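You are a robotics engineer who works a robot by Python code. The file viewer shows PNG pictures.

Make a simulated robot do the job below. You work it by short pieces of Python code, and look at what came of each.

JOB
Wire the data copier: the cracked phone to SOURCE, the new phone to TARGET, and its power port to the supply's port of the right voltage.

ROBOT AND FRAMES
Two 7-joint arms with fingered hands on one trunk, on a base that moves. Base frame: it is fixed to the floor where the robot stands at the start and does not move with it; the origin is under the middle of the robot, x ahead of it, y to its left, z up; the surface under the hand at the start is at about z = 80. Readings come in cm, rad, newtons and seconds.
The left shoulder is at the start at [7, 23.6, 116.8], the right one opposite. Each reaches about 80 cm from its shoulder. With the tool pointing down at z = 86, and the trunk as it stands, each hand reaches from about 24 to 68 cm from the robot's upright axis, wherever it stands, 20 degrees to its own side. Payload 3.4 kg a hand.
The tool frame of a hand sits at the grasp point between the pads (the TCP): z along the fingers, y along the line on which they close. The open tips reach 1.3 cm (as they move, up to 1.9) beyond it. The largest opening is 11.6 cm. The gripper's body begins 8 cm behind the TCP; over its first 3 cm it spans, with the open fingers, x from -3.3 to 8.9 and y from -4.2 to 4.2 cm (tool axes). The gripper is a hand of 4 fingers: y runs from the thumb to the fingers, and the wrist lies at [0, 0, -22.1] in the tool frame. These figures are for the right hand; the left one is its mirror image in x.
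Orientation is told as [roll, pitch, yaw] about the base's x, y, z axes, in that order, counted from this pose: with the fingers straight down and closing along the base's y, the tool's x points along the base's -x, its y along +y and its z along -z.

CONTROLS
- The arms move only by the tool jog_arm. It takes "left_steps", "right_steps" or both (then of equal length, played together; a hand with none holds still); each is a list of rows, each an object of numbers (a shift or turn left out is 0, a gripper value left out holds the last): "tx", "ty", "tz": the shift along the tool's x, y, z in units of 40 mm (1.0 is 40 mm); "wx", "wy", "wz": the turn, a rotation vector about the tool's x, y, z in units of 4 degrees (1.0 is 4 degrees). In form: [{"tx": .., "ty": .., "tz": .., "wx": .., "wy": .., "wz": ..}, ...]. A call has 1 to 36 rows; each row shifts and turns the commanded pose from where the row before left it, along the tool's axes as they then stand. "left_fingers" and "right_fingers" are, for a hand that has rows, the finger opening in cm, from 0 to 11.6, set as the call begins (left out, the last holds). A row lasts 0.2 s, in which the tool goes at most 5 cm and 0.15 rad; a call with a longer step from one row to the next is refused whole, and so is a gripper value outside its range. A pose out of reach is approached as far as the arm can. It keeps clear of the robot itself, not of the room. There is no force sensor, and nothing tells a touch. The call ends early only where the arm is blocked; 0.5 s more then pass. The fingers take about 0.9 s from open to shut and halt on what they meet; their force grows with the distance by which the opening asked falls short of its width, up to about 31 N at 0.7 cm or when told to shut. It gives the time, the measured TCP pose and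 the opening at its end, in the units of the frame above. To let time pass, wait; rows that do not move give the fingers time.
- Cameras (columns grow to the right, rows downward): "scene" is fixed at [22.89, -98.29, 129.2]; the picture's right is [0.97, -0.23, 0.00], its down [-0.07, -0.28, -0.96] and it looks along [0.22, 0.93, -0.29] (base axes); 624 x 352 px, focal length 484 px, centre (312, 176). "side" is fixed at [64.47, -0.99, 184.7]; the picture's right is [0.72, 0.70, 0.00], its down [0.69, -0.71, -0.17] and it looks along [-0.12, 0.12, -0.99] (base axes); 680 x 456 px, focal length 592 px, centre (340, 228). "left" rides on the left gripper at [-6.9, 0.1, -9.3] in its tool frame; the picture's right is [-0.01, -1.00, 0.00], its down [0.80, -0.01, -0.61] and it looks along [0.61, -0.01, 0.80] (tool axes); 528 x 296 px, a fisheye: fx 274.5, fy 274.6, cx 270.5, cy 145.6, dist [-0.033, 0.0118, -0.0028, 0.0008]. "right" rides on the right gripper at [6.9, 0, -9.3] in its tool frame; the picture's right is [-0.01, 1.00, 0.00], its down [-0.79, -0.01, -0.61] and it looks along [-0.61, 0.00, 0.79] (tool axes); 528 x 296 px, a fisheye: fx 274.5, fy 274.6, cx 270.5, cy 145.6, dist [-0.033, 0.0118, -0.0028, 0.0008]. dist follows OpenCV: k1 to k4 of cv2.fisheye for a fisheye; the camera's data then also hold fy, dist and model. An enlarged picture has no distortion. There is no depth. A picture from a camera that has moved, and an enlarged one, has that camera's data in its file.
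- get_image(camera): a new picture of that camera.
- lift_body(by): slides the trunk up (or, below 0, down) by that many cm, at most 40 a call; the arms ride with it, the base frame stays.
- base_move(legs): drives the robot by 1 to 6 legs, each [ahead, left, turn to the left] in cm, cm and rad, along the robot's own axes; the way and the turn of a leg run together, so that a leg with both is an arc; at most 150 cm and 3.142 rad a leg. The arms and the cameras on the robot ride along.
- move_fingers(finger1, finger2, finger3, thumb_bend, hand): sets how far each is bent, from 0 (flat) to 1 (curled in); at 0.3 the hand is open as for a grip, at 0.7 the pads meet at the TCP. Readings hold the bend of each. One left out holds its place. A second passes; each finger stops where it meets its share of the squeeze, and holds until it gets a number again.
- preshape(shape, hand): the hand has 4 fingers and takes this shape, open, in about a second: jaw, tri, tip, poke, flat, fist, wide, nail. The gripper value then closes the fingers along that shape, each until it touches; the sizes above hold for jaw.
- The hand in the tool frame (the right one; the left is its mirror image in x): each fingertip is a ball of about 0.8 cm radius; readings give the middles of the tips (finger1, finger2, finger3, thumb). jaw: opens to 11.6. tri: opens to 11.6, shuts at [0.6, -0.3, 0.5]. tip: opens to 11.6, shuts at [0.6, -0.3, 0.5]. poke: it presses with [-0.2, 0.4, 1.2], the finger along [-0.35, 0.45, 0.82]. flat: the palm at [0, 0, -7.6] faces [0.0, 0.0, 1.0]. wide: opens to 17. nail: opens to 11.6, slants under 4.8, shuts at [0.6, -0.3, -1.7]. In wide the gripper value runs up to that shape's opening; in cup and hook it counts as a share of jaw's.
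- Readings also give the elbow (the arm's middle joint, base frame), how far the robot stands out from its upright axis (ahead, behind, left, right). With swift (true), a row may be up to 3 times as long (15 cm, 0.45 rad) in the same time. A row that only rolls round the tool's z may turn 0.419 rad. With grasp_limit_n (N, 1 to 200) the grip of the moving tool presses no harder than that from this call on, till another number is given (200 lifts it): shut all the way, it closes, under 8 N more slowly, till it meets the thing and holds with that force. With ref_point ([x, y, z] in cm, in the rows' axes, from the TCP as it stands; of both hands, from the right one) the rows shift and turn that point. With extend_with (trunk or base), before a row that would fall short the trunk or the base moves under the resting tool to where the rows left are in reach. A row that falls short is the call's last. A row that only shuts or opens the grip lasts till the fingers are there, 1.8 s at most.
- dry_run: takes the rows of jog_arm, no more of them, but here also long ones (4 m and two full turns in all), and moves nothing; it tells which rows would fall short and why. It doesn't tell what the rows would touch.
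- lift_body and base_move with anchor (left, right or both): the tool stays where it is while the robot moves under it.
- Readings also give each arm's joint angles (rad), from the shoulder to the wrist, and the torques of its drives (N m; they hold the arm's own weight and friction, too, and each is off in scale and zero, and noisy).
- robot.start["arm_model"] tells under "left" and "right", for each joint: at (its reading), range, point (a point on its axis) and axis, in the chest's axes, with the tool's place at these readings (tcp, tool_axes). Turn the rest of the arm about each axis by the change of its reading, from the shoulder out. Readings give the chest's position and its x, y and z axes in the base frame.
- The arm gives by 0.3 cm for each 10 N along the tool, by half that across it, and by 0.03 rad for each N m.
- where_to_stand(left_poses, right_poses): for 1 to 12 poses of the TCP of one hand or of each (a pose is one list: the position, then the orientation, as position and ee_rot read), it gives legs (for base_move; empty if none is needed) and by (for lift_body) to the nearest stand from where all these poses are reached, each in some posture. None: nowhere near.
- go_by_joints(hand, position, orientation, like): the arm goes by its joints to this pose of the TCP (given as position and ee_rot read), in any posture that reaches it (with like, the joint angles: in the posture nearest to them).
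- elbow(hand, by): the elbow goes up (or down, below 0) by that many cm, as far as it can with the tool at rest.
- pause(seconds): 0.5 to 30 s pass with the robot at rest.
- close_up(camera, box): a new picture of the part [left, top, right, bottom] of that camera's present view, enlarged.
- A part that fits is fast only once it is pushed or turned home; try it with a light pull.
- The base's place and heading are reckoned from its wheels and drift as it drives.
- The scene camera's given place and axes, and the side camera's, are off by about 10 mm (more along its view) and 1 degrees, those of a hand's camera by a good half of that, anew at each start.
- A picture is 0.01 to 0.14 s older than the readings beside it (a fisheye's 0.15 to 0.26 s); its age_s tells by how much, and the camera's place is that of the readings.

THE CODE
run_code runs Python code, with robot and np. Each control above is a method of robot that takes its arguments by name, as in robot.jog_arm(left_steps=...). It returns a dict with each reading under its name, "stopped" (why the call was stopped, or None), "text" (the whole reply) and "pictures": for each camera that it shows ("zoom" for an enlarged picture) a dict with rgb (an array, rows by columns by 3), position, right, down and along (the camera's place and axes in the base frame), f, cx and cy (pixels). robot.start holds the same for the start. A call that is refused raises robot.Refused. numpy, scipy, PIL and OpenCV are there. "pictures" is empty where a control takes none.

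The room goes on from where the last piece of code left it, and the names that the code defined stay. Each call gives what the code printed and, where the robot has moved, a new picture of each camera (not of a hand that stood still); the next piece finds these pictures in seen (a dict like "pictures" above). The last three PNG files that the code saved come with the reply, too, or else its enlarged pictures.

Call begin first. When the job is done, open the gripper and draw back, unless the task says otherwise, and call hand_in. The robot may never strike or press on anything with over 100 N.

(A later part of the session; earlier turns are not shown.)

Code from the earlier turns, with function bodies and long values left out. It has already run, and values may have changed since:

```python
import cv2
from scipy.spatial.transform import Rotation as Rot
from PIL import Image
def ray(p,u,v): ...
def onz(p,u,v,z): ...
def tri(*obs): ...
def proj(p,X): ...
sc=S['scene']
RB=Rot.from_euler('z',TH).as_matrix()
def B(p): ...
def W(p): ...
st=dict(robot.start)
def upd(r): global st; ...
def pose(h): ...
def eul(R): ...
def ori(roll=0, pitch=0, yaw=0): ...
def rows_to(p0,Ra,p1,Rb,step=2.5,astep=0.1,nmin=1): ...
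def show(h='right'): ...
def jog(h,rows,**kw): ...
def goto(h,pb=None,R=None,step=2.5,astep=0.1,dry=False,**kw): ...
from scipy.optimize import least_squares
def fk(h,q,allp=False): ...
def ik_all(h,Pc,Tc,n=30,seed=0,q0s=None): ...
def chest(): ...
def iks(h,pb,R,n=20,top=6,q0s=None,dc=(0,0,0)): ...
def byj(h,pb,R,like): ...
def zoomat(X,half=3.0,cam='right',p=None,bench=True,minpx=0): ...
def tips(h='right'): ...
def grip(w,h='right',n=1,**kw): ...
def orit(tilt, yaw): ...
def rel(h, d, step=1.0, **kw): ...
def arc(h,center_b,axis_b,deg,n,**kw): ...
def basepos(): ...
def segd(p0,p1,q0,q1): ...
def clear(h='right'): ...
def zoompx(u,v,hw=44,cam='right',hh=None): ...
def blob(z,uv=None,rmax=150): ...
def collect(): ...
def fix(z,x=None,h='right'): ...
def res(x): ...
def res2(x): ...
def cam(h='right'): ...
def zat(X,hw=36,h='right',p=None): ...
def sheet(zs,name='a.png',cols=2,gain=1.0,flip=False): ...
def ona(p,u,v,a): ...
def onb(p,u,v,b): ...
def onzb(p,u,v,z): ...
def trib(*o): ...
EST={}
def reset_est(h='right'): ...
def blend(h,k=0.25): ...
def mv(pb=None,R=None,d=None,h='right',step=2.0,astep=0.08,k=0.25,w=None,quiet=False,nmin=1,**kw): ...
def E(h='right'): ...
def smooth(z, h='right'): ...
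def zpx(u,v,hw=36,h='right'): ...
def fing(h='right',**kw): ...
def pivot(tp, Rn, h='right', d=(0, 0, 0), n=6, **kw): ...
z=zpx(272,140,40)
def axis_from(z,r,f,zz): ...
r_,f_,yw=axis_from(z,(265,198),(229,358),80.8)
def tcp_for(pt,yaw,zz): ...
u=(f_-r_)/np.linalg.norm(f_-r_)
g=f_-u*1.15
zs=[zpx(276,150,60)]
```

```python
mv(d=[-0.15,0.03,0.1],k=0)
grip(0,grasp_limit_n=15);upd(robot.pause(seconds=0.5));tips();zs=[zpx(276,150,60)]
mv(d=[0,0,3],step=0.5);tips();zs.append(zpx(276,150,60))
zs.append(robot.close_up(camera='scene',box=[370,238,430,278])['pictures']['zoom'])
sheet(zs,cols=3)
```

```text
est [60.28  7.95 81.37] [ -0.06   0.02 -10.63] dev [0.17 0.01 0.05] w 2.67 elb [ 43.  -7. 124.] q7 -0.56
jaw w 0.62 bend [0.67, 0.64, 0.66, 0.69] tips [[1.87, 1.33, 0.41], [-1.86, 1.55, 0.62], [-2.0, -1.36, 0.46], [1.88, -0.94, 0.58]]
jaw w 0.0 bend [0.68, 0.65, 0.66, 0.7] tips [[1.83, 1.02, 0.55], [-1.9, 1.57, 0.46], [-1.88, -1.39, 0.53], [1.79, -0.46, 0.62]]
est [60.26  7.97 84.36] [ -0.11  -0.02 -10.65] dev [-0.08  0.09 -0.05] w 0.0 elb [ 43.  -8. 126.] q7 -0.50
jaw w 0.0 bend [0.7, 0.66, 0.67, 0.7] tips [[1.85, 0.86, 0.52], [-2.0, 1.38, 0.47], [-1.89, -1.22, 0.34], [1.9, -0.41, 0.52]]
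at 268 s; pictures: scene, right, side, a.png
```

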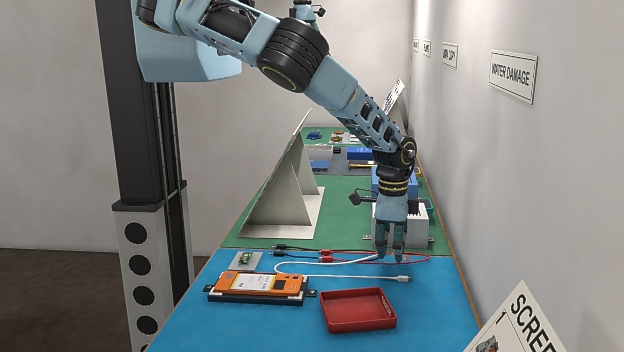

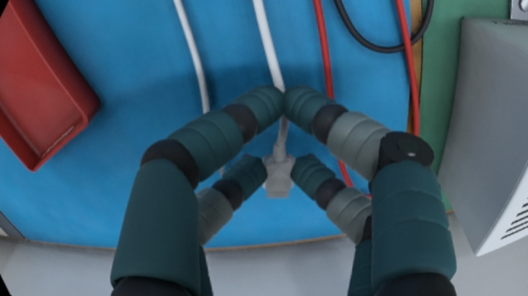

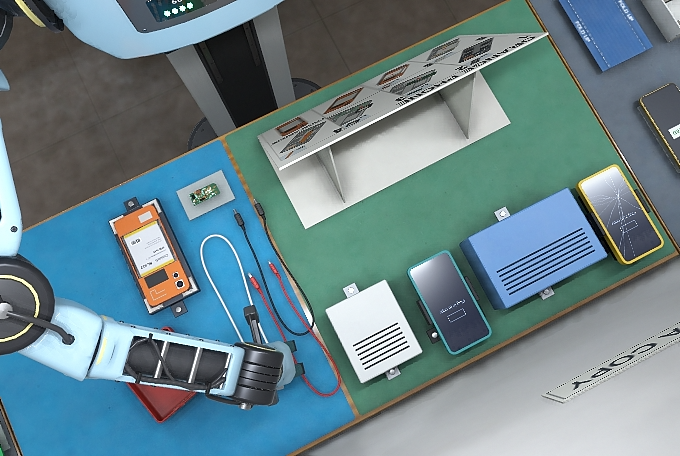

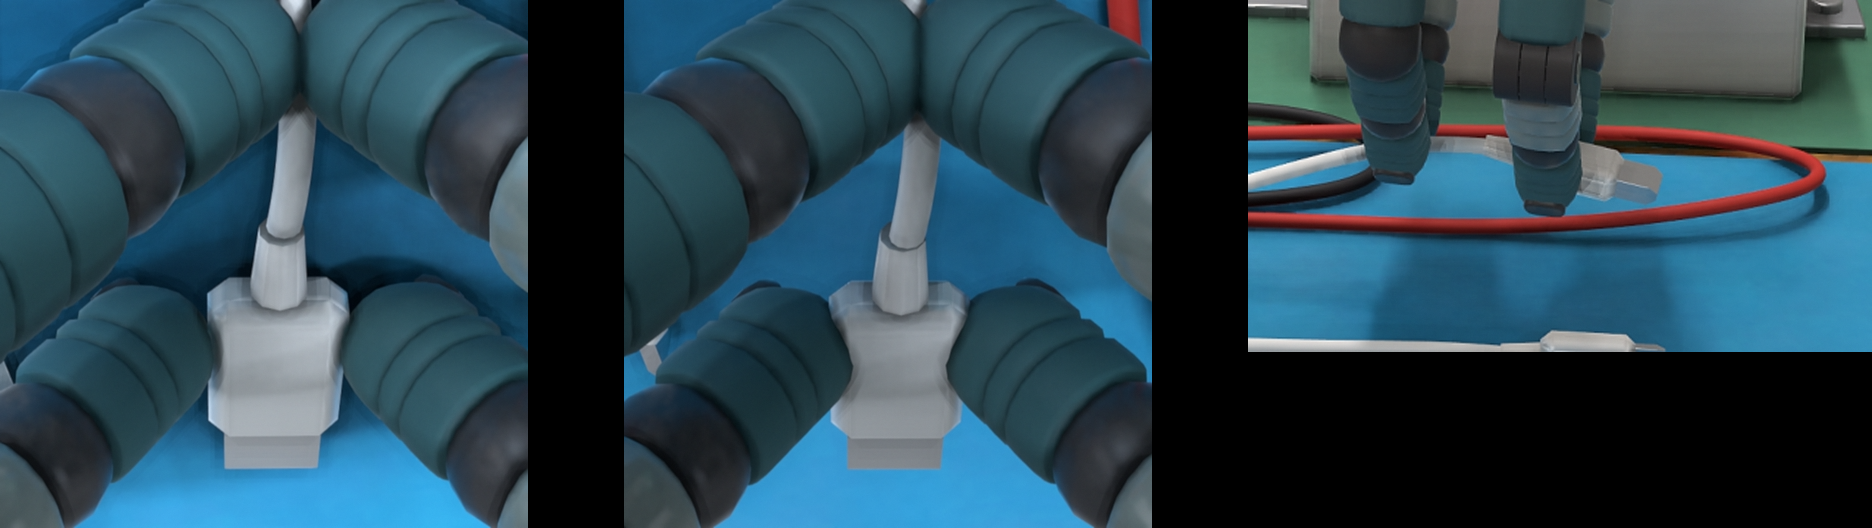

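```python
zA0=zpx(278,170,36)
mv([52,6,100],ori(0,0,0),step=1.5)
mv([50,6,118],ori(0,0,0),step=1.5);tips()
sheet([zA0,zpx(278,170,36)])
```

```text
est [52.02  6.   99.98] [-0.06 -0.03 -0.02] dev [ 0.08  0.   -0.08] w 0.0 elb [ 39. -18. 135.] q7 -0.40
est [ 50.     5.97 117.97] [-0.06 -0.03  0.01] dev [ 0.01 -0.11 -0.1 ] w 0.0 elb [ 34. -20. 141.] q7 -0.43
jaw w 0.0 bend [0.7, 0.66, 0.67, 0.7] tips [[1.85, 0.86, 0.52], [-2.0, 1.38, 0.47], [-1.89, -1.22, 0.34], [1.9, -0.41, 0.52]]
at 275 s; pictures: scene, right, side, a.png
```

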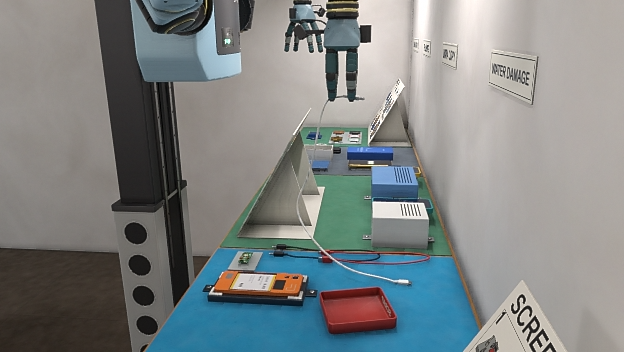

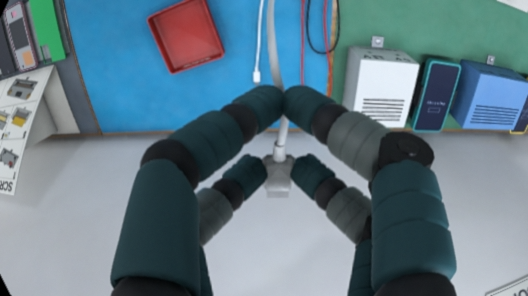

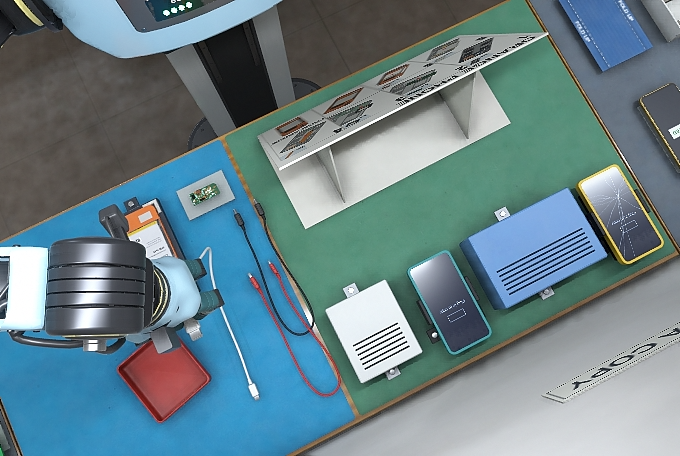

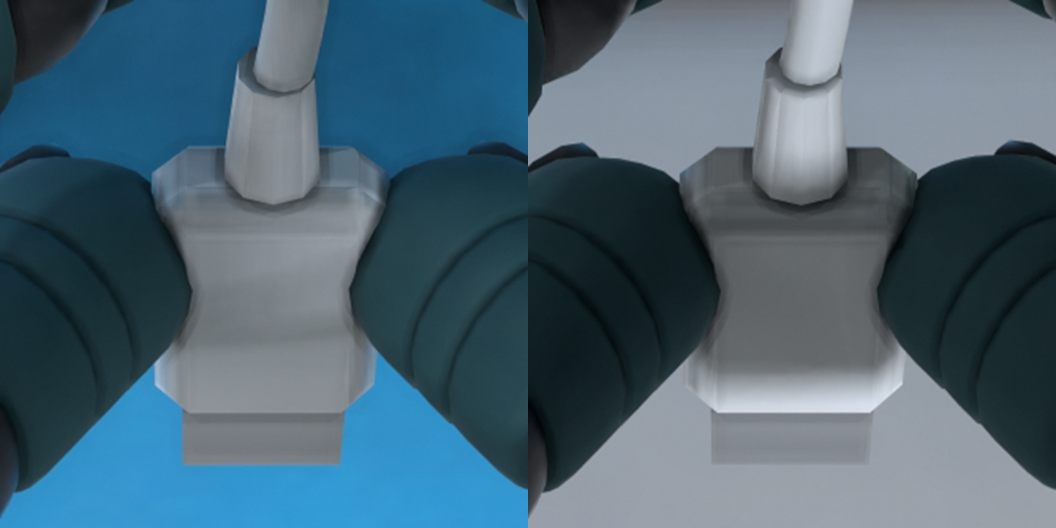

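```python
zA=zpx(278,170,36)
P,R=EST['right']
u,v=proj(sc,P+R@[-1.5,0,0.5]);zS=zoompx(u,v,30,'scene',17)
Image.fromarray(cv2.resize(zS['rgb'],None,fx=2,fy=2,interpolation=cv2.INTER_CUBIC)).save('a.png')
Image.fromarray(cv2.resize(np.clip(zA['rgb']*1.4,0,255).astype('uint8'),None,fx=2,fy=2,interpolation=cv2.INTER_CUBIC)).save('b.png')
print(zS['f'],zA['f'])
```

```text
5006.2 1962.6
at 278 s; pictures: a.png, b.png
```

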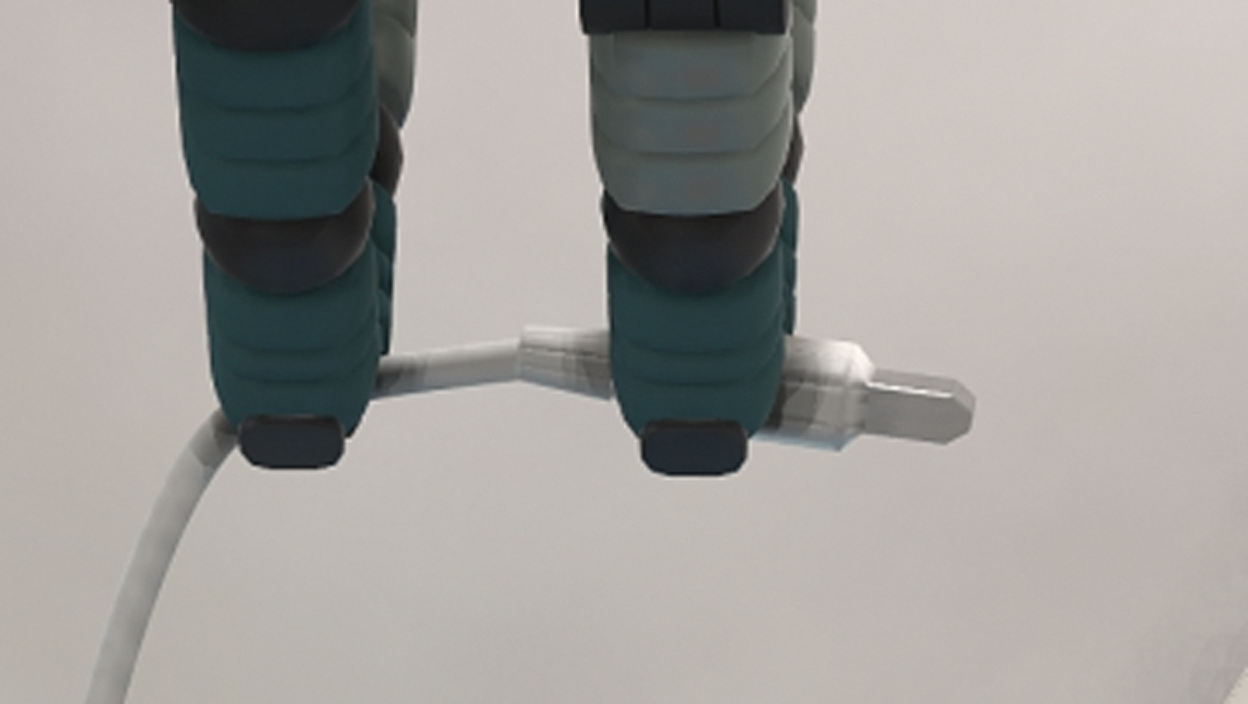

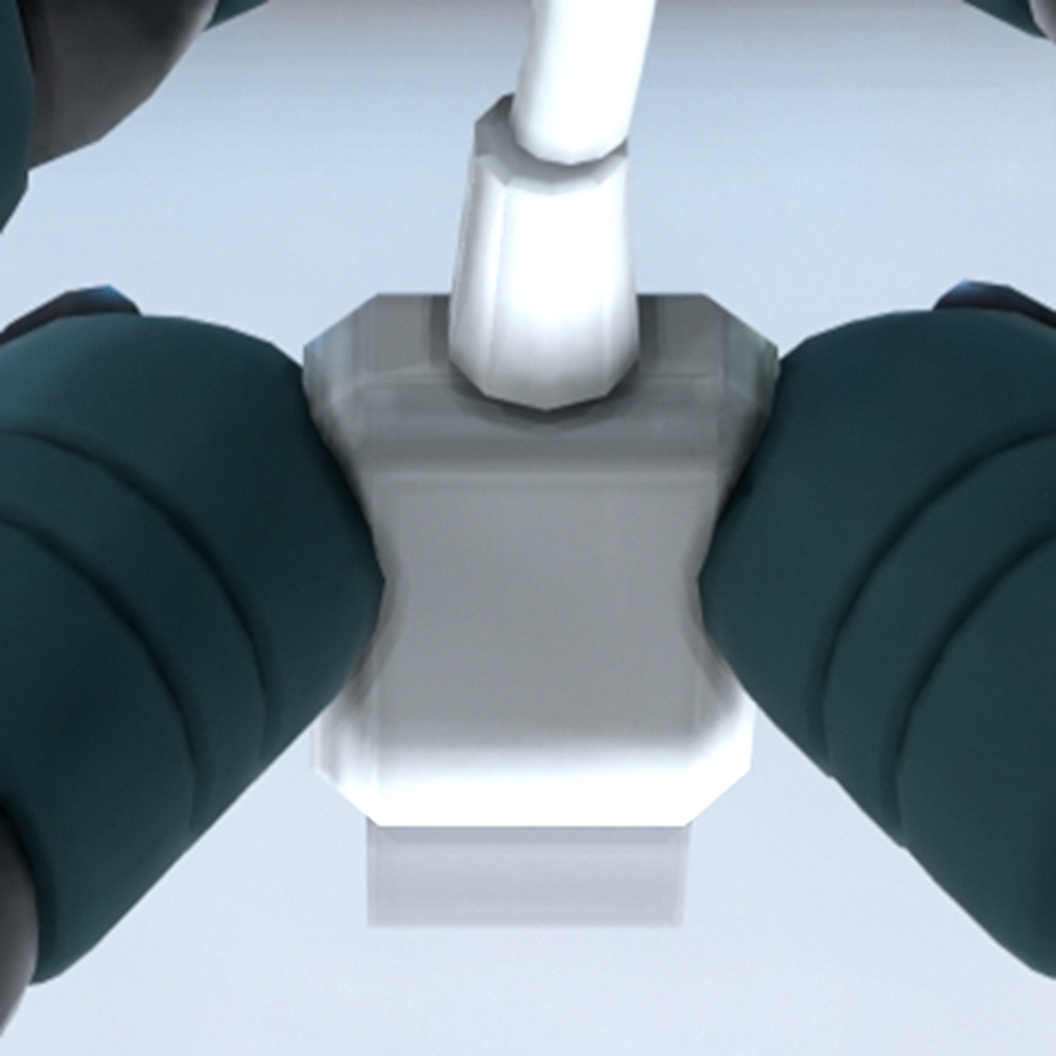

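```python
def to_tool(z,h='right'):
    p,R=EST[h];o=dict(z);o['position']=R.T@(np.array(z['position'])-p)
    for k in('right','down','along'): o[k]=R.T@np.array(z[k])
    return o
F0=np.diag([-1.,1,-1])  # plug axes in the tool frame when square: X forward, Y left, Z up
def plugR(x): return F0@Rot.from_euler('xyz',x[3:6],degrees=True).as_matrix()
def fitplug(hz,hpts,sz=None,spts=None,sref=None,x0=None,prior=(0.5,0.3,0.3,10,15,10)):
    ht=to_tool(hz);x0=np.array([-3.1,0,0.7,0,0,0.]) if x0 is None else np.array(x0,float)
    if sz is not None:
        stt=to_tool(sz)
    def r(x):
        o=[];Rp=plugR(x)
        for m,uv in hpts: o+=list((proj(ht,x[:3]+Rp@m)-uv)/1.5)
        if sz is not None:
            for m,uv in spts: o+=list((proj(stt,x[:3]+Rp@m)+x[6:8]-uv)/1.5)
            for m,uv in sref: o+=list((proj(stt,np.array(m))+x[6:8]-uv)/[3,8])
        return np.r_[o,(x[:6]-x0)/np.array(prior),x[6:8]/200]
    s=least_squares(r,np.r_[x0,0,0]);sg=np.sqrt(np.diag(np.linalg.inv(s.jac.T@s.jac)))
    print('fit',s.x,'+-',sg[:6],'cost',round(2*s.cost,1));print(s.fun[:-8])
    return s.x[:6]
h2=lambda u,v:np.array([u/2,v/2])
hp=[([0.97,-0.6,0.1],h2(368,926)),([0.97,0.6,0.1],h2(682,926)),([-0.21,-0.565,0.425],h2(380,826)),([-0.21,0.565,0.425],h2(690,826)),([-2.19,-0.565,-0.425],h2(378,294)),([-2.19,0.565,-0.425],h2(706,294))]
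sp=[([0.97,0,0],h2(975,411)),([-3.4,0,0],h2(522,353)),([0.72,-0.6,-0.225],h2(940,443)),([0.72,-0.6,0.225],h2(945,399)),([0.72,0.6,0.225],h2(957,380)),([-0.21,-0.565,-0.425],h2(838,450)),([-0.21,0.565,0.425],h2(855,342))]
sr=[([-1.9,-1.5,1.35],h2(694,473)),([1.9,-0.75,1.4],h2(292,467))]
XA=fitplug(zA,hp,zS,sp,sr)
fitplug(zA,hp);
```

```text
fit [-3.37  0.09  0.92 -0.35  7.99 -0.74 18.66  2.8 ] +- [0.03 0.01 0.03 0.54 0.27 0.24] cost 103.9
[ 1.79  1.25 -1.89  1.06  0.46 -0.22 -0.75 -0.4   0.78 -0.67 -0.29 -0.76  1.08  2.12 -7.23 -3.39  1.84  1.16  3.   -0.76 -0.32  0.03  0.48  0.67  1.07  0.29
  1.58 -0.15 -1.42 -0.51]
fit [-3.23  0.09  0.79 -0.22  9.35 -0.61  0.    0.  ] +- [0.06 0.01 0.06 0.58 0.46 0.25] cost 4.9
[ 1.39 -0.07 -1.18 -0.24 -0.25  0.5  -0.15  0.34 -0.31 -0.19  0.48 -0.31]
at 278 s; pictures: none, as the robot has not moved
```

```python
def body(by):
    r=upd(robot.lift_body(by=by));reset_est();show();print(st['trunk travel left (down, up)']);return r
body(8)
goto('right',[52,7,141],ori(),dry=True)
mv([52,7,141],ori(),step=1.2);tips()
```

```text
right t 281.2 bench p [ 49.88   5.85 125.91] rpy [-0.23 -0.    0.05] w 0.0 elbow [ 34.36 -20.39 149.52] wrist [ 49.88   5.93 148.01] q [ 2.03  1.01 -1.89  2.18  1.81 -1.5  -0.43]
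[-93.6, 0.4]
every row is in reach
right fingertips at the last pose, as now bent (base frame): [[49.9, -9.1, 140.6], [53.7, -9.9, 140.7], [52.8, -12.3, 140.7], [49.5, -10.3, 140.6]]
est [ 52.01   7.01 141.02] [0.09 0.01 0.01] dev [0.03 0.02 0.08] w 0.0 elb [ 35. -18. 155.] q7 -0.52
jaw w 0.0 bend [0.7, 0.66, 0.67, 0.7] tips [[1.85, 0.86, 0.52], [-2.0, 1.38, 0.47], [-1.89, -1.22, 0.34], [1.9, -0.41, 0.52]]
at 285 s; pictures: scene, right, left, side
```

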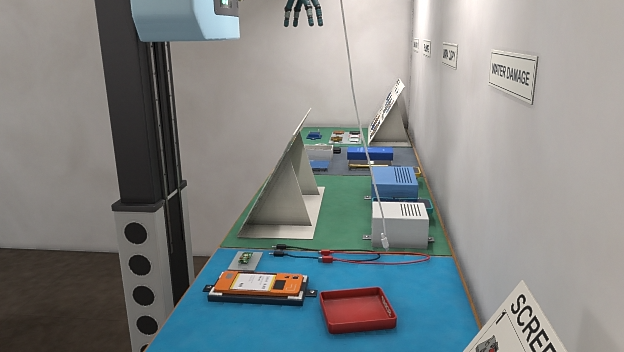

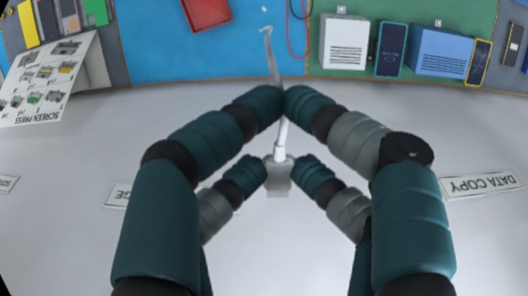

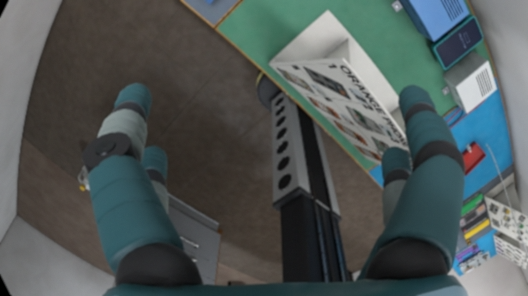

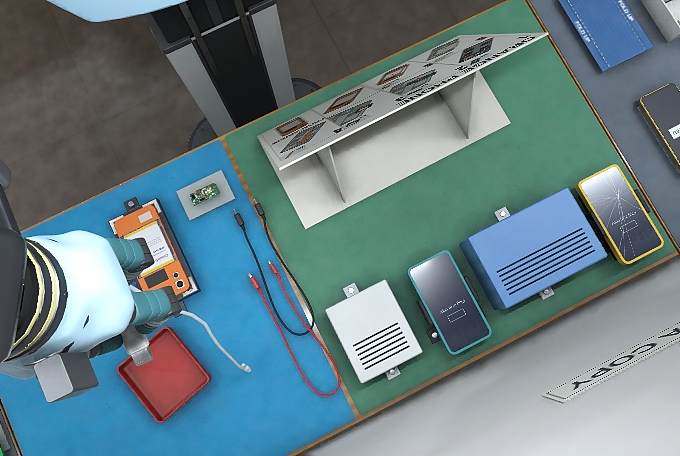

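```python
mv([51,7,141],step=0.2)
upd(robot.pause(seconds=8))
z=robot.close_up(camera='scene',box=[310,200,410,270])
```

```text
est [ 51.03   7.01 141.03] [0.15 0.01 0.02] dev [0.12 0.05 0.12] w 0.0 elb [ 35. -18. 155.] q7 -0.49
at 297 s; pictures: scene, right, side, 384_zoom.png
```

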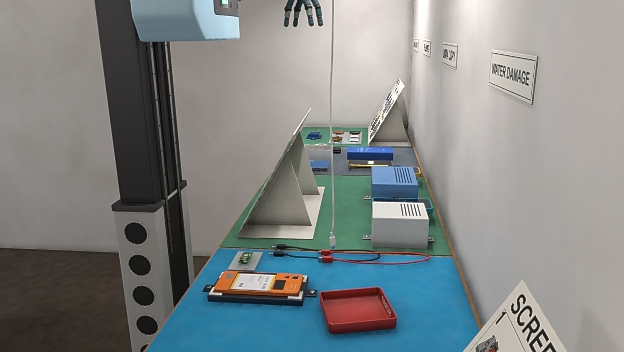

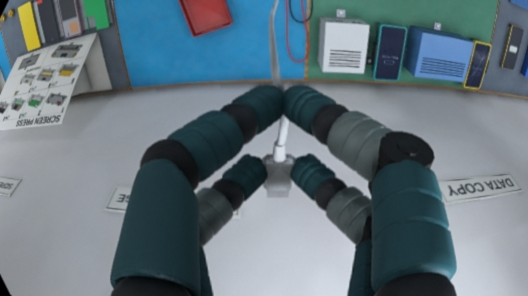

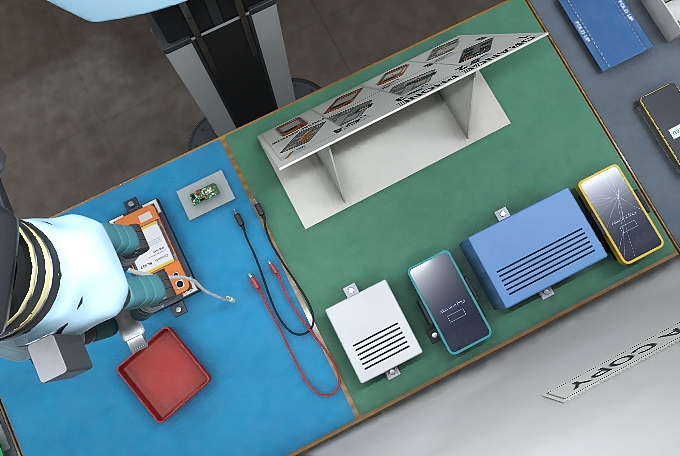

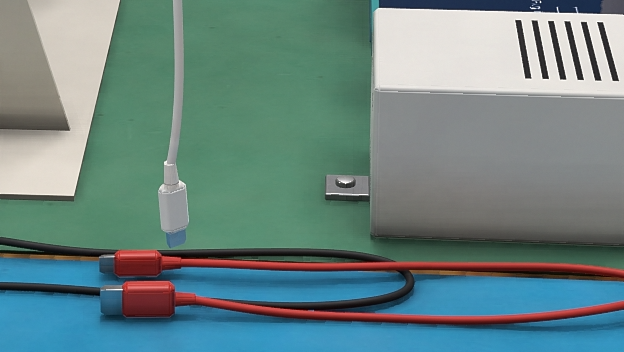

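```python
def drive(legs):
    r=upd(robot.base_move(legs=legs));reset_est();reset_est('left');show();print('base',basepos());return r
drive([[0,26,0]])
bp=basepos()[0]
goto('left',[bp[0]-2,bp[1]+70,122],ori(0,0,78),dry=True)
```

```text
STOPPED: stopped in leg 1: the robot was blocked (the scanner: something stands in the base's way); the commanded pose is now the measured one
right t 303.8 bench p [ 50.98  32.79 141.11] rpy [ 0.23  0.11 -0.3 ] w 0.0 elbow [ 34.62   8.18 154.9 ] wrist [ 51.02  32.7  163.21] q [ 2.23  0.87 -1.68  1.89  2.1  -1.79 -0.49]
base (array([11.28, 50.45]), np.float64(0.5642800992220814))
every row is in reach
left fingertips at the last pose, as now bent (base frame): [[43.8, 115.6, 121.5], [41.8, 112.4, 121.5], [53.1, 105.5, 121.5], [55.1, 108.8, 121.5]]
at 304 s; pictures: scene, right, left, side
```

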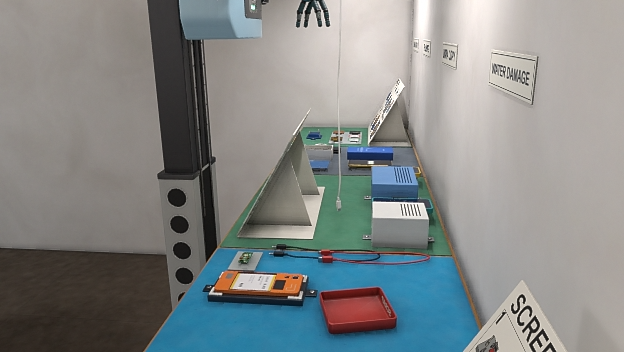

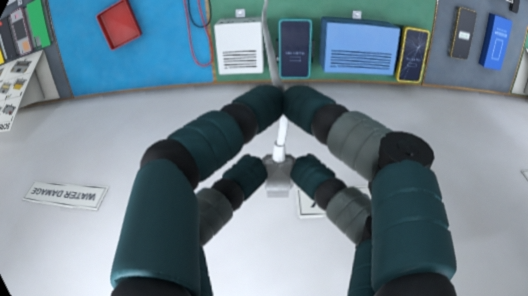

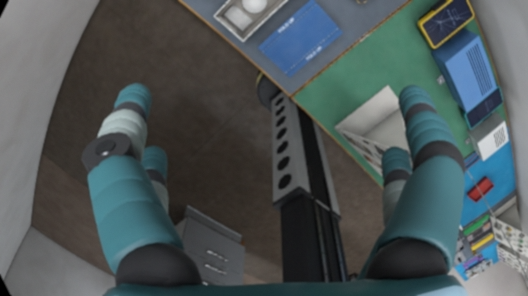

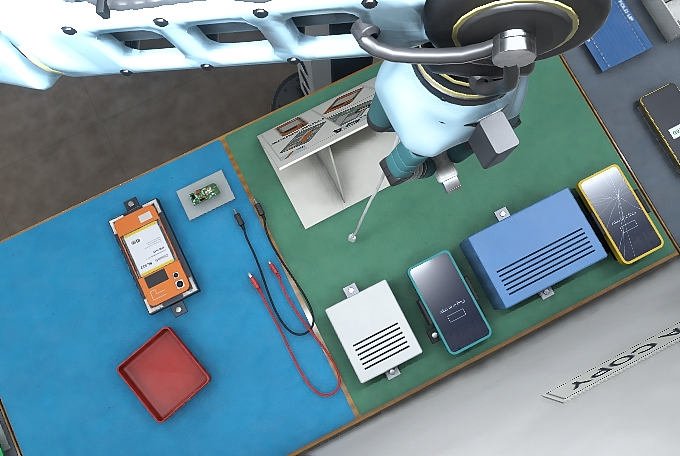

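```python
goto('left',[bp[0]-4,bp[1]+70,122],ori(0,0,78))
goto('left',[bp[0]-16,bp[1]+68,118],ori(0,0,85),dry=True)
```

```text
left t 310.4 bench p [  7.21 120.44 122.11] rpy [-0.4   0.29 77.86] w 11.61 elbow [ -2.3   91.96 138.43] wrist [  7.08 120.58 144.21] q [ 1.8   2.53 -1.46  1.42 -1.79  1.78 -1.37]
every row is in reach
left fingertips at the last pose, as now bent (base frame): [[29.4, 117.7, 117.5], [27.8, 114.3, 117.5], [39.9, 108.9, 117.4], [41.4, 112.3, 117.4]]
at 310 s; pictures: scene, left, side
```

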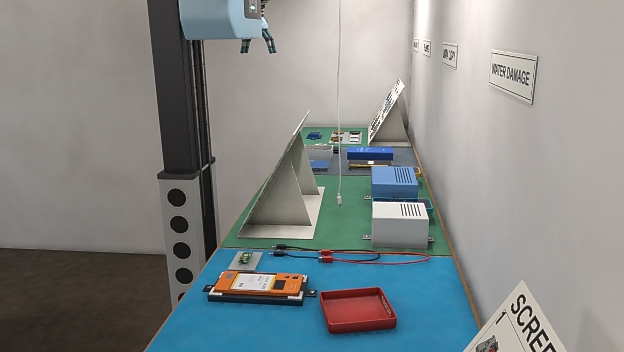

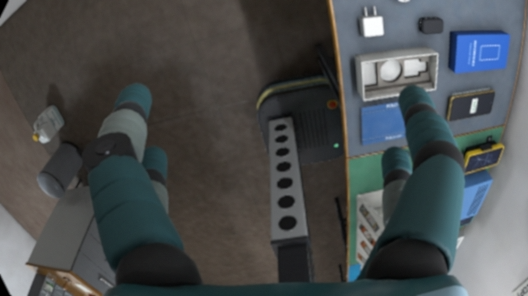

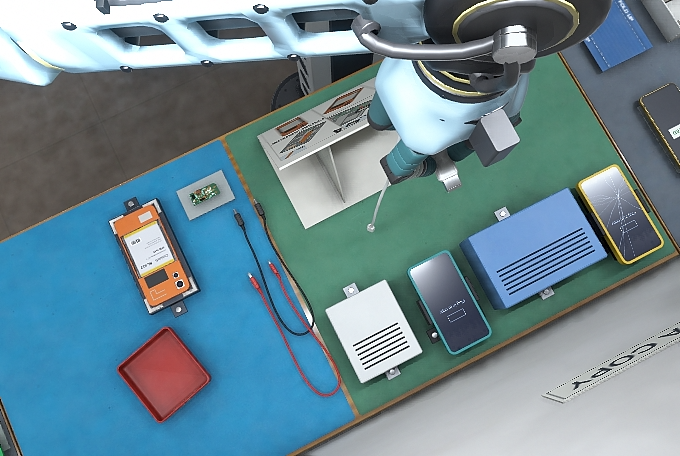

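```python
pl0=seen['left']
goto('left',[bp[0]-18,bp[1]+68,116],ori(0,0,88))
zl=robot.close_up(camera='left',box=[260,20,440,200])['pictures']['zoom']
sheet([zl],cols=1,gain=2.2)
```

```text
left t 314.8 bench p [ -6.87 118.43 115.96] rpy [ 0.17 -0.29 88.28] w 11.61 elbow [  4.42  94.9  154.37] wrist [ -6.8  118.31 138.06] q [ 0.76  2.34 -2.35  1.2  -0.15  0.9  -2.04]
at 315 s; pictures: scene, left, side, a.png
```

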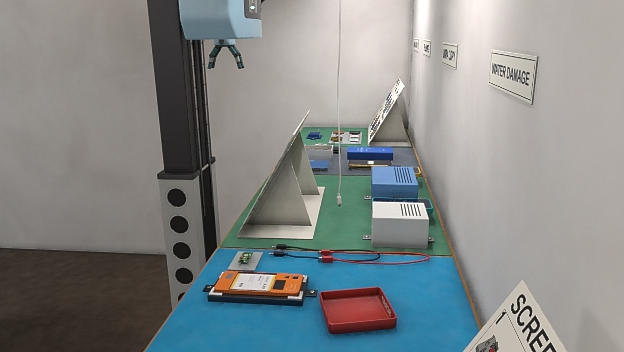

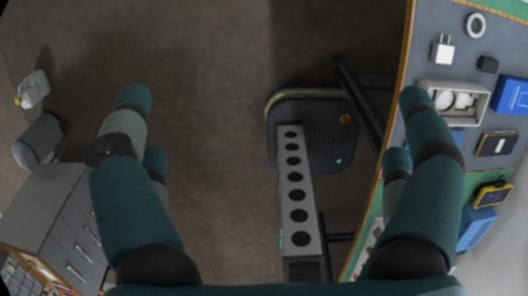

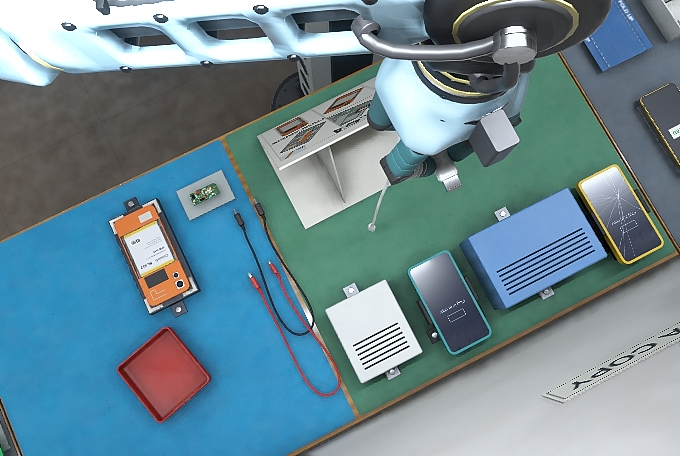

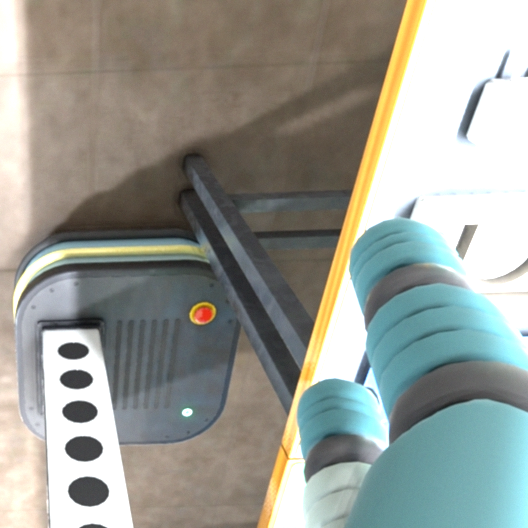

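```python
print('legs',onzb(zl,188,198,0),onzb(zl,193,162,0),'base edge',onzb(zl,110,232,3),onzb(zl,15,310,20),onzb(zl,238,340,22))
def ikbase(h,pb,R,bx,by_,hd,cz,q0):
    c=W([bx,by_,cz]);A=RB@Rot.from_euler('z',hd,degrees=True).as_matrix()
    o=ik_all(h,A.T@(W(pb)-c),A.T@R,n=6,q0s=np.array(q0))
    if not o: return None
    mg,q=o[0];P,T,pts=fk(h,q,True);return round(mg,2),q.round(2),B(c+A@pts[3]).round(0)
q0=[1.3,0.2,-2,1.2,1.5,-1,-0.4]
for bx,by_,hd in [(10,48,30),(10,48,45),(10,50,20)]:
    print('base',bx,by_,hd)
    for pb,o in [([53,71.4,84.5],(0,-8,0)),([53,71.4,84.5],(0,0,0)),([47,73,81.3],(0,0,0)),([53,54.6,84.5],(0,-8,0)),([53,38,84.5],(0,0,0))]:
        print('  ',pb,o,ikbase('right',pb,ori(*o),bx,by_,hd,133,q0))
```

```text
legs [25.1  75.39  0.  ] [25.1  82.78  0.  ] base edge [ 9.15 69.59  3.  ] [-10.55  61.45  20.  ] [33.24 54.95 22.  ]
base 10 48 30
   [53, 71.4, 84.5] (0, -8, 0) (np.float64(0.47), array([ 1.  ,  0.07, -1.61,  1.01,  0.96, -1.22,  0.04]), array([ 47.,  43., 118.]))
   [53, 71.4, 84.5] (0, 0, 0) (np.float64(0.45), array([ 1.02,  0.05, -1.59,  0.89,  1.15, -1.2 , -0.12]), array([ 47.,  44., 119.]))
   [47, 73, 81.3] (0, 0, 0) (np.float64(0.33), array([ 0.97, -0.07, -1.71,  0.85,  1.15, -1.13,  0.01]), array([ 45.,  46., 118.]))
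   [53, 54.6, 84.5] (0, -8, 0) (np.float64(0.79), array([ 0.98,  0.68, -1.71,  1.72,  0.85, -1.19,  0.2 ]), array([ 52.,  27., 120.]))
   [53, 38, 84.5] (0, 0, 0) (np.float64(0.57), array([ 0.95,  1.21, -1.78,  1.95,  0.99, -0.96, -0.1 ]), array([ 48.,  14., 125.]))
base 10 48 45
   [53, 71.4, 84.5] (0, -8, 0) (np.float64(0.56), array([ 1.25,  0.43, -2.  ,  1.4 ,  1.19, -1.03,  0.4 ]), array([ 55.,  47., 124.]))
   [53, 71.4, 84.5] (0, 0, 0) (np.float64(0.85), array([ 1.04,  0.5 , -1.64,  1.32,  1.17, -1.15,  0.14]), array([ 54.,  44., 120.]))
   [47, 73, 81.3] (0, 0, 0) (np.float64(0.77), array([ 0.94,  0.37, -1.63,  1.28,  1.05, -1.15,  0.26]), array([ 52.,  46., 117.]))
   [53, 54.6, 84.5] (0, -8, 0) (np.float64(0.57), array([ 1.05,  1.02, -1.89,  1.95,  0.81, -1.07,  0.45]), array([ 57.,  31., 124.]))
   [53, 38, 84.5] (0, 0, 0) (np.float64(0.43), array([ 0.91,  1.54, -1.93,  2.09,  0.88, -0.76,  0.08]), array([ 52.,  18., 130.]))
base 10 50 20
   [53, 71.4, 84.5] (0, -8, 0) (np.float64(0.24), array([ 1.08, -0.16, -1.82,  0.81,  1.15, -1.12, -0.06]), array([ 44.,  45., 120.]))
   [53, 71.4, 84.5] (0, 0, 0) (np.float64(0.19), array([ 1.01, -0.21, -1.62,  0.62,  1.18, -1.18, -0.3 ]), array([ 42.,  46., 119.]))
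   [47, 73, 81.3] (0, 0, 0) (np.float64(0.11), array([ 0.88, -0.29, -1.57,  0.61,  1.  , -1.16, -0.2 ]), array([ 39.,  47., 117.]))
   [53, 54.6, 84.5] (0, -8, 0) (np.float64(0.81), array([ 1.  ,  0.51, -1.73,  1.6 ,  0.88, -1.19,  0.07]), array([ 48.,  27., 119.]))
   [53, 38, 84.5] (0, 0, 0) (np.float64(0.68), array([ 0.99,  1.03, -1.75,  1.84,  1.04, -1.03, -0.24]), array([ 45.,  14., 124.]))
at 315 s; pictures: none, as the robot has not moved
```

```python
goto('left',[bp[0]+15,bp[1]+55,128],ori(0,0,60))
def smv(pb,R=None,n=30,h='right',**kw):
    # smooth start and stop
    p0,Ra=EST[h];p1=W(pb);Rb=Ra if R is None else R;rv=Rot.from_matrix(Rb@Ra.T).as_rotvec();rows=[];p,Rc=p0,Ra
    for i in range(1,n+1):
        s=0.5-0.5*np.cos(np.pi*i/n);pn=p0+(p1-p0)*s;Rn=Rot.from_rotvec(rv*s).as_matrix()@Ra
        rows+=rows_to(p,Rc,pn,Rn,99,9);p,Rc=pn,Rn
    d=robot.dry_run(**{h+'_steps':rows})['text']
    if 'every row is in reach' not in d: print(d);raise RuntimeError('not in reach')
    r=jog(h,rows,**kw);EST[h]=(p1,Rb);blend(h);show(h);return r
smv([51,52,141],n=24)
r=upd(robot.base_move(legs=[[-1,-4.5,0],[0,0,float(np.radians(40))]],anchor='right'));reset_est();reset_est('left');show();show('left');print(basepos())
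```

```text
left t 317.7 bench p [ 13.78 110.24 123.19] rpy [ 0.11 -0.34 70.35] w 11.61 elbow [ 37.15  92.03 151.92] wrist [ 13.78 110.1  145.29] q [-1.15  2.56 -1.69  2.    1.3   1.33 -2.92]
right t 323.0 bench p [ 51.04  51.8  141.12] rpy [ 0.23  0.11 -0.3 ] w 0.0 elbow [ 40.99  23.04 158.42] wrist [ 51.08  51.71 163.22] q [ 2.18  0.25 -1.63  1.55  2.16 -1.67 -0.25]
right t 330.4 bench p [ 50.91  52.06 141.06] rpy [ 0.17 -0.06 -0.12] w 0.0 elbow [ 54.25  22.79 153.89] wrist [ 50.89  52.   163.16] q [ 2.38  1.06 -1.76  2.09  2.17 -1.82  0.2 ]
left t 330.4 bench p [-25.93  93.59 123.21] rpy [  0.29   0.   110.34] w 11.61 elbow [  3.71  94.23 152.31] wrist [-25.83  93.63 145.31] q [-1.16  2.56 -1.69  1.99  1.3   1.32 -2.92]
(array([10.6 , 45.88]), np.float64(40.67132575837971))
at 330 s; pictures: scene, right, left, side
```

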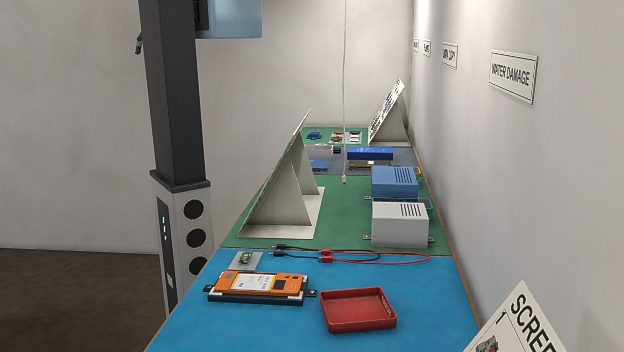

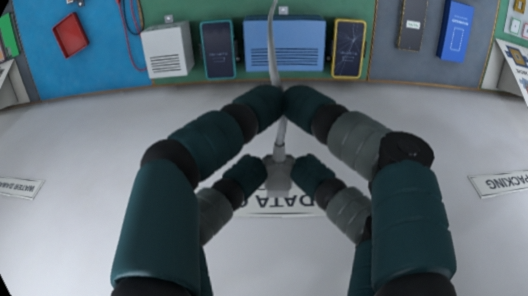

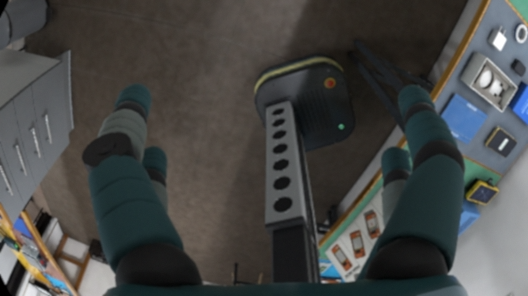

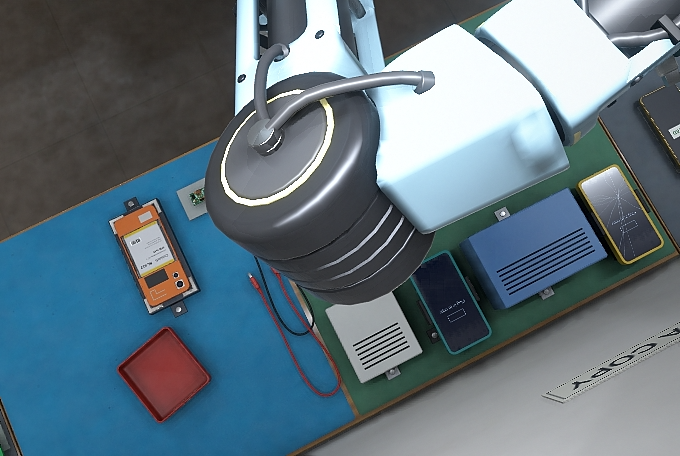

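```python
smv([53.5,73,141],n=32)
upd(robot.pause(seconds=4))
smv([53.5,73,137.8],n=8)
smv([47,73.5,133.5],n=12)
z=robot.close_up(camera='scene',box=[290,140,400,210])
```

```text
right t 337.3 bench p [ 53.44  72.98 140.99] rpy [ 0.17 -0.06 -0.12] w 0.0 elbow [ 52.2   42.61 157.1 ] wrist [ 53.42  72.91 163.09] q [ 2.15  0.33 -1.78  1.26  2.09 -1.72  0.06]
right t 343.6 bench p [ 53.46  73.03 138.  ] rpy [ 0.17 -0.06 -0.24] w 0.0 elbow [ 53.13  42.36 155.78] wrist [ 53.43  72.97 160.1 ] q [ 2.1   0.36 -1.79  1.34  2.05 -1.66  0.09]
right t 346.3 bench p [ 47.04  73.58 133.5 ] rpy [ 0.17 -0.17 -0.35] w 0.0 elbow [ 53.3   43.14 155.65] wrist [ 46.98  73.52 155.6 ] q [ 2.09  0.33 -1.81  1.55  2.05 -1.52  0.29]
at 346 s; pictures: scene, right, side, 407_zoom.png
```

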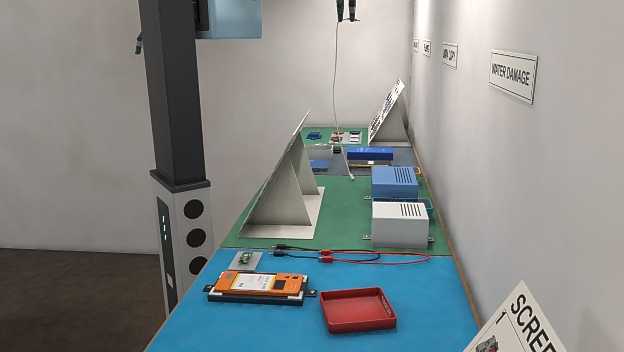

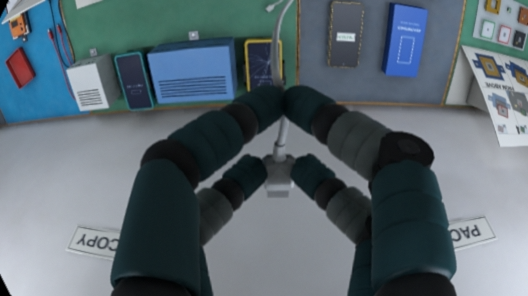

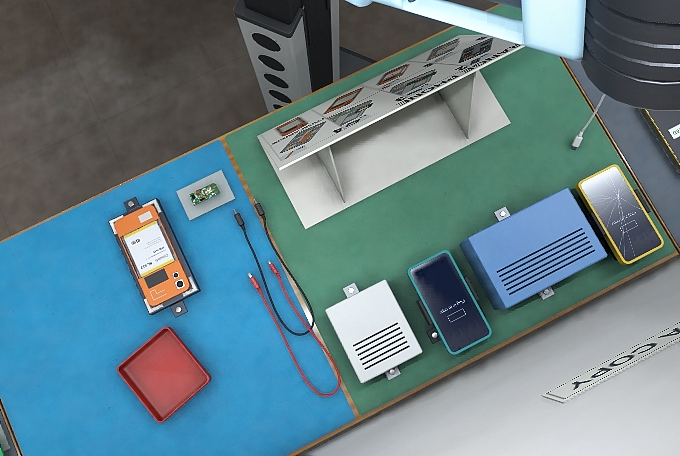

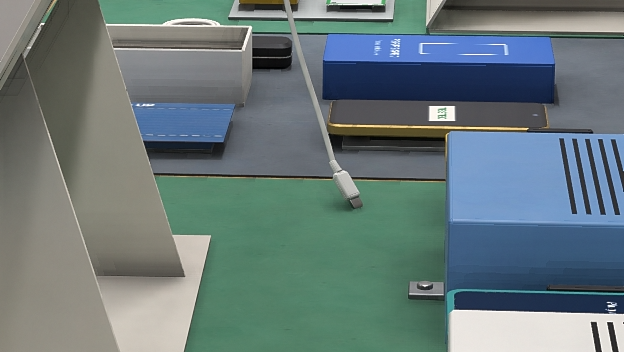

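```python
smv([36,71,123],n=18)
smv([35,69,115],n=12)
z=robot.close_up(camera='scene',box=[270,110,400,210])
```

```text
right t 350.4 bench p [ 36.07  71.03 122.91] rpy [ 0.17 -0.17 -0.35] w 0.0 elbow [ 52.04  46.4  154.2 ] wrist [ 36.    70.97 145.01] q [ 2.01  0.22 -1.9   1.9   1.92 -1.24  0.69]
right t 353.3 bench p [ 34.91  69.18 115.03] rpy [ 0.17 -0.06 -0.35] w 0.0 elbow [ 52.56  47.82 151.1 ] wrist [ 34.88  69.12 137.13] q [ 1.91  0.17 -2.04  1.97  1.74 -1.08  0.81]
at 353 s; pictures: scene, right, side, 413_zoom.png
```

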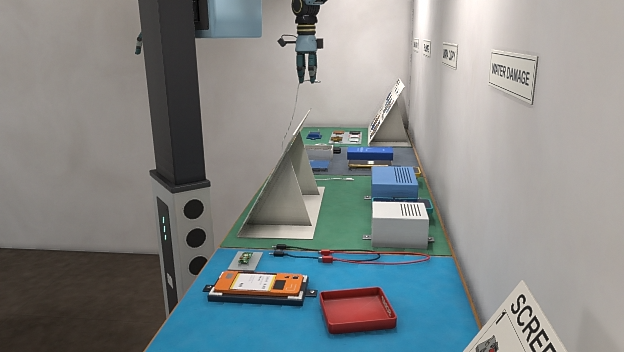

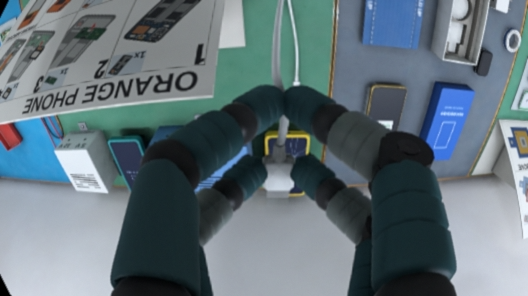

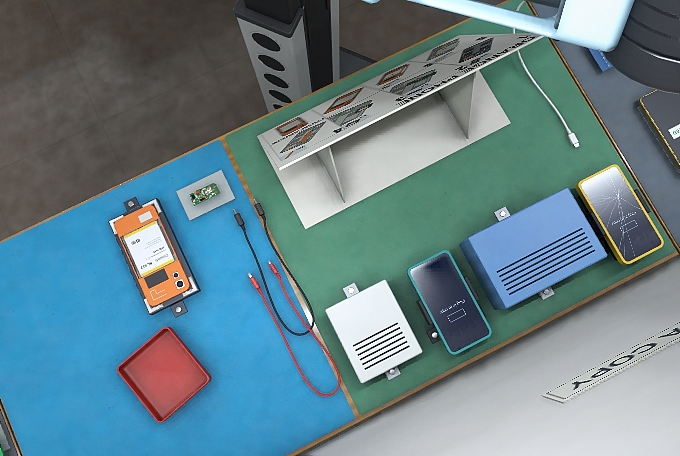

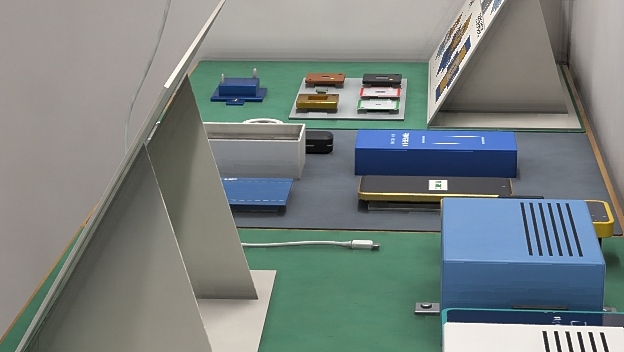

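```python
smv([48,70,108],n=14)
smv([51,67,99],n=12);clear()
smv([51,55,93],n=16);clear();tips()
```

```text
right t 359.9 bench p [ 48.    70.07 108.07] rpy [ 0.17 -0.06 -0.35] w 0.0 elbow [ 55.28  44.92 146.26] wrist [ 47.98  70.01 130.17] q [ 1.74  0.32 -2.19  1.68  1.69 -0.99  0.41]
right t 362.8 bench p [51.14 67.05 98.94] rpy [ 0.17 -0.06 -0.35] w 0.0 elbow [ 56.05  43.23 139.88] wrist [ 51.12  66.99 121.04] q [ 1.52  0.39 -2.21  1.57  1.51 -0.91  0.35]
to sign top: forearm axis 20.6  hand axis 14.4
right t 366.6 bench p [51.06 54.98 93.  ] rpy [ 0.11 -0.11 -0.12] w 0.0 elbow [ 57.26  32.47 134.73] wrist [ 51.02  54.93 115.1 ] q [ 1.27  0.76 -2.13  1.79  1.09 -0.9   0.41]
to sign top: forearm axis 16.7  hand axis 14.1
jaw w 0.0 bend [0.7, 0.66, 0.67, 0.7] tips [[1.85, 0.86, 0.52], [-2.0, 1.38, 0.47], [-1.89, -1.22, 0.34], [1.9, -0.41, 0.52]]
at 367 s; pictures: scene, right, side
```

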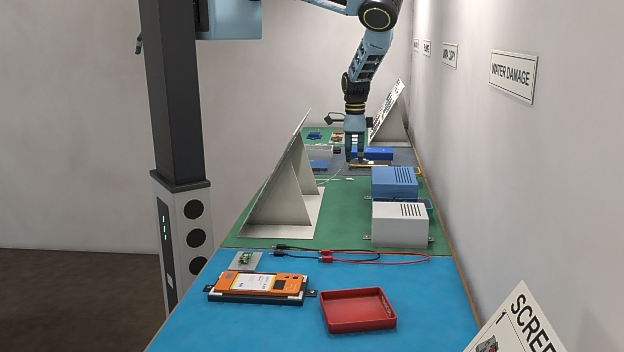

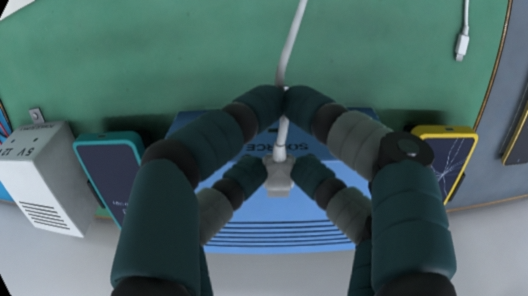

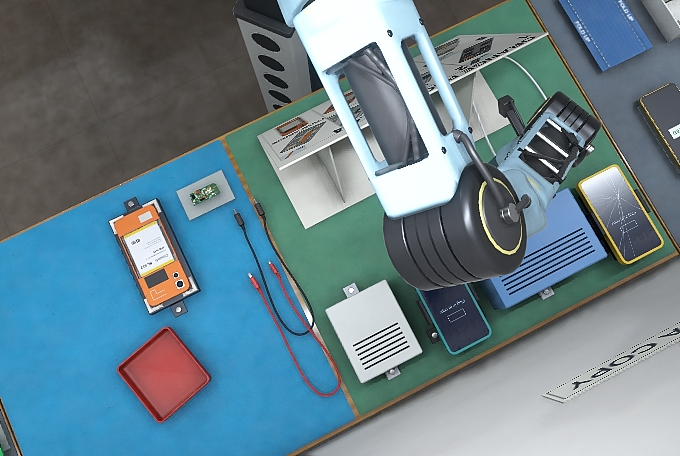

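```python
def plug_target(X,tipb,L,rpy=(0,0,0)):
    # tool pose that puts the plug's tip (L ahead of its body) at tipb with bench orientation rpy
    Rw=RB@Rot.from_euler('xyz',rpy,degrees=True).as_matrix()
    R=Rw@plugR(X).T
    t=X[:3]+plugR(X)@np.array([L,0,0])
    return B(W(tipb)-R@t),R
def tip_now(X,L,h='right'):
    p,R=EST[h];return B(p+R@(X[:3]+plugR(X)@np.array([L,0,0])))
XA=np.array([-3.33,0.09,0.89,-0.3,8.3,-0.7])
pb,Rt=plug_target(XA,[53.2,54.6,86],0.97);mv(pb,Rt,step=1);clear()
pb,Rt=plug_target(XA,[53.2,54.6,83.8],0.97);mv(pb,Rt,step=0.6);clear()
z1=zpx(278,200,45);sheet([z1],cols=1,gain=1.4)
```

```text
est [48.75 54.46 86.38] [ 0.21 -8.3   0.67] dev [-0.23 -0.01 -0.08] w 0.0 elb [ 55.  35. 130.] q7 0.68
to sign top: forearm axis 8.7  hand axis 8.7
est [48.83 54.48 84.2 ] [ 0.21 -8.3   0.67] dev [0.08 0.05 0.  ] w 0.0 elb [ 54.  36. 129.] q7 0.68
to sign top: forearm axis 8.8  hand axis 8.8
at 373 s; pictures: scene, right, side, a.png
```

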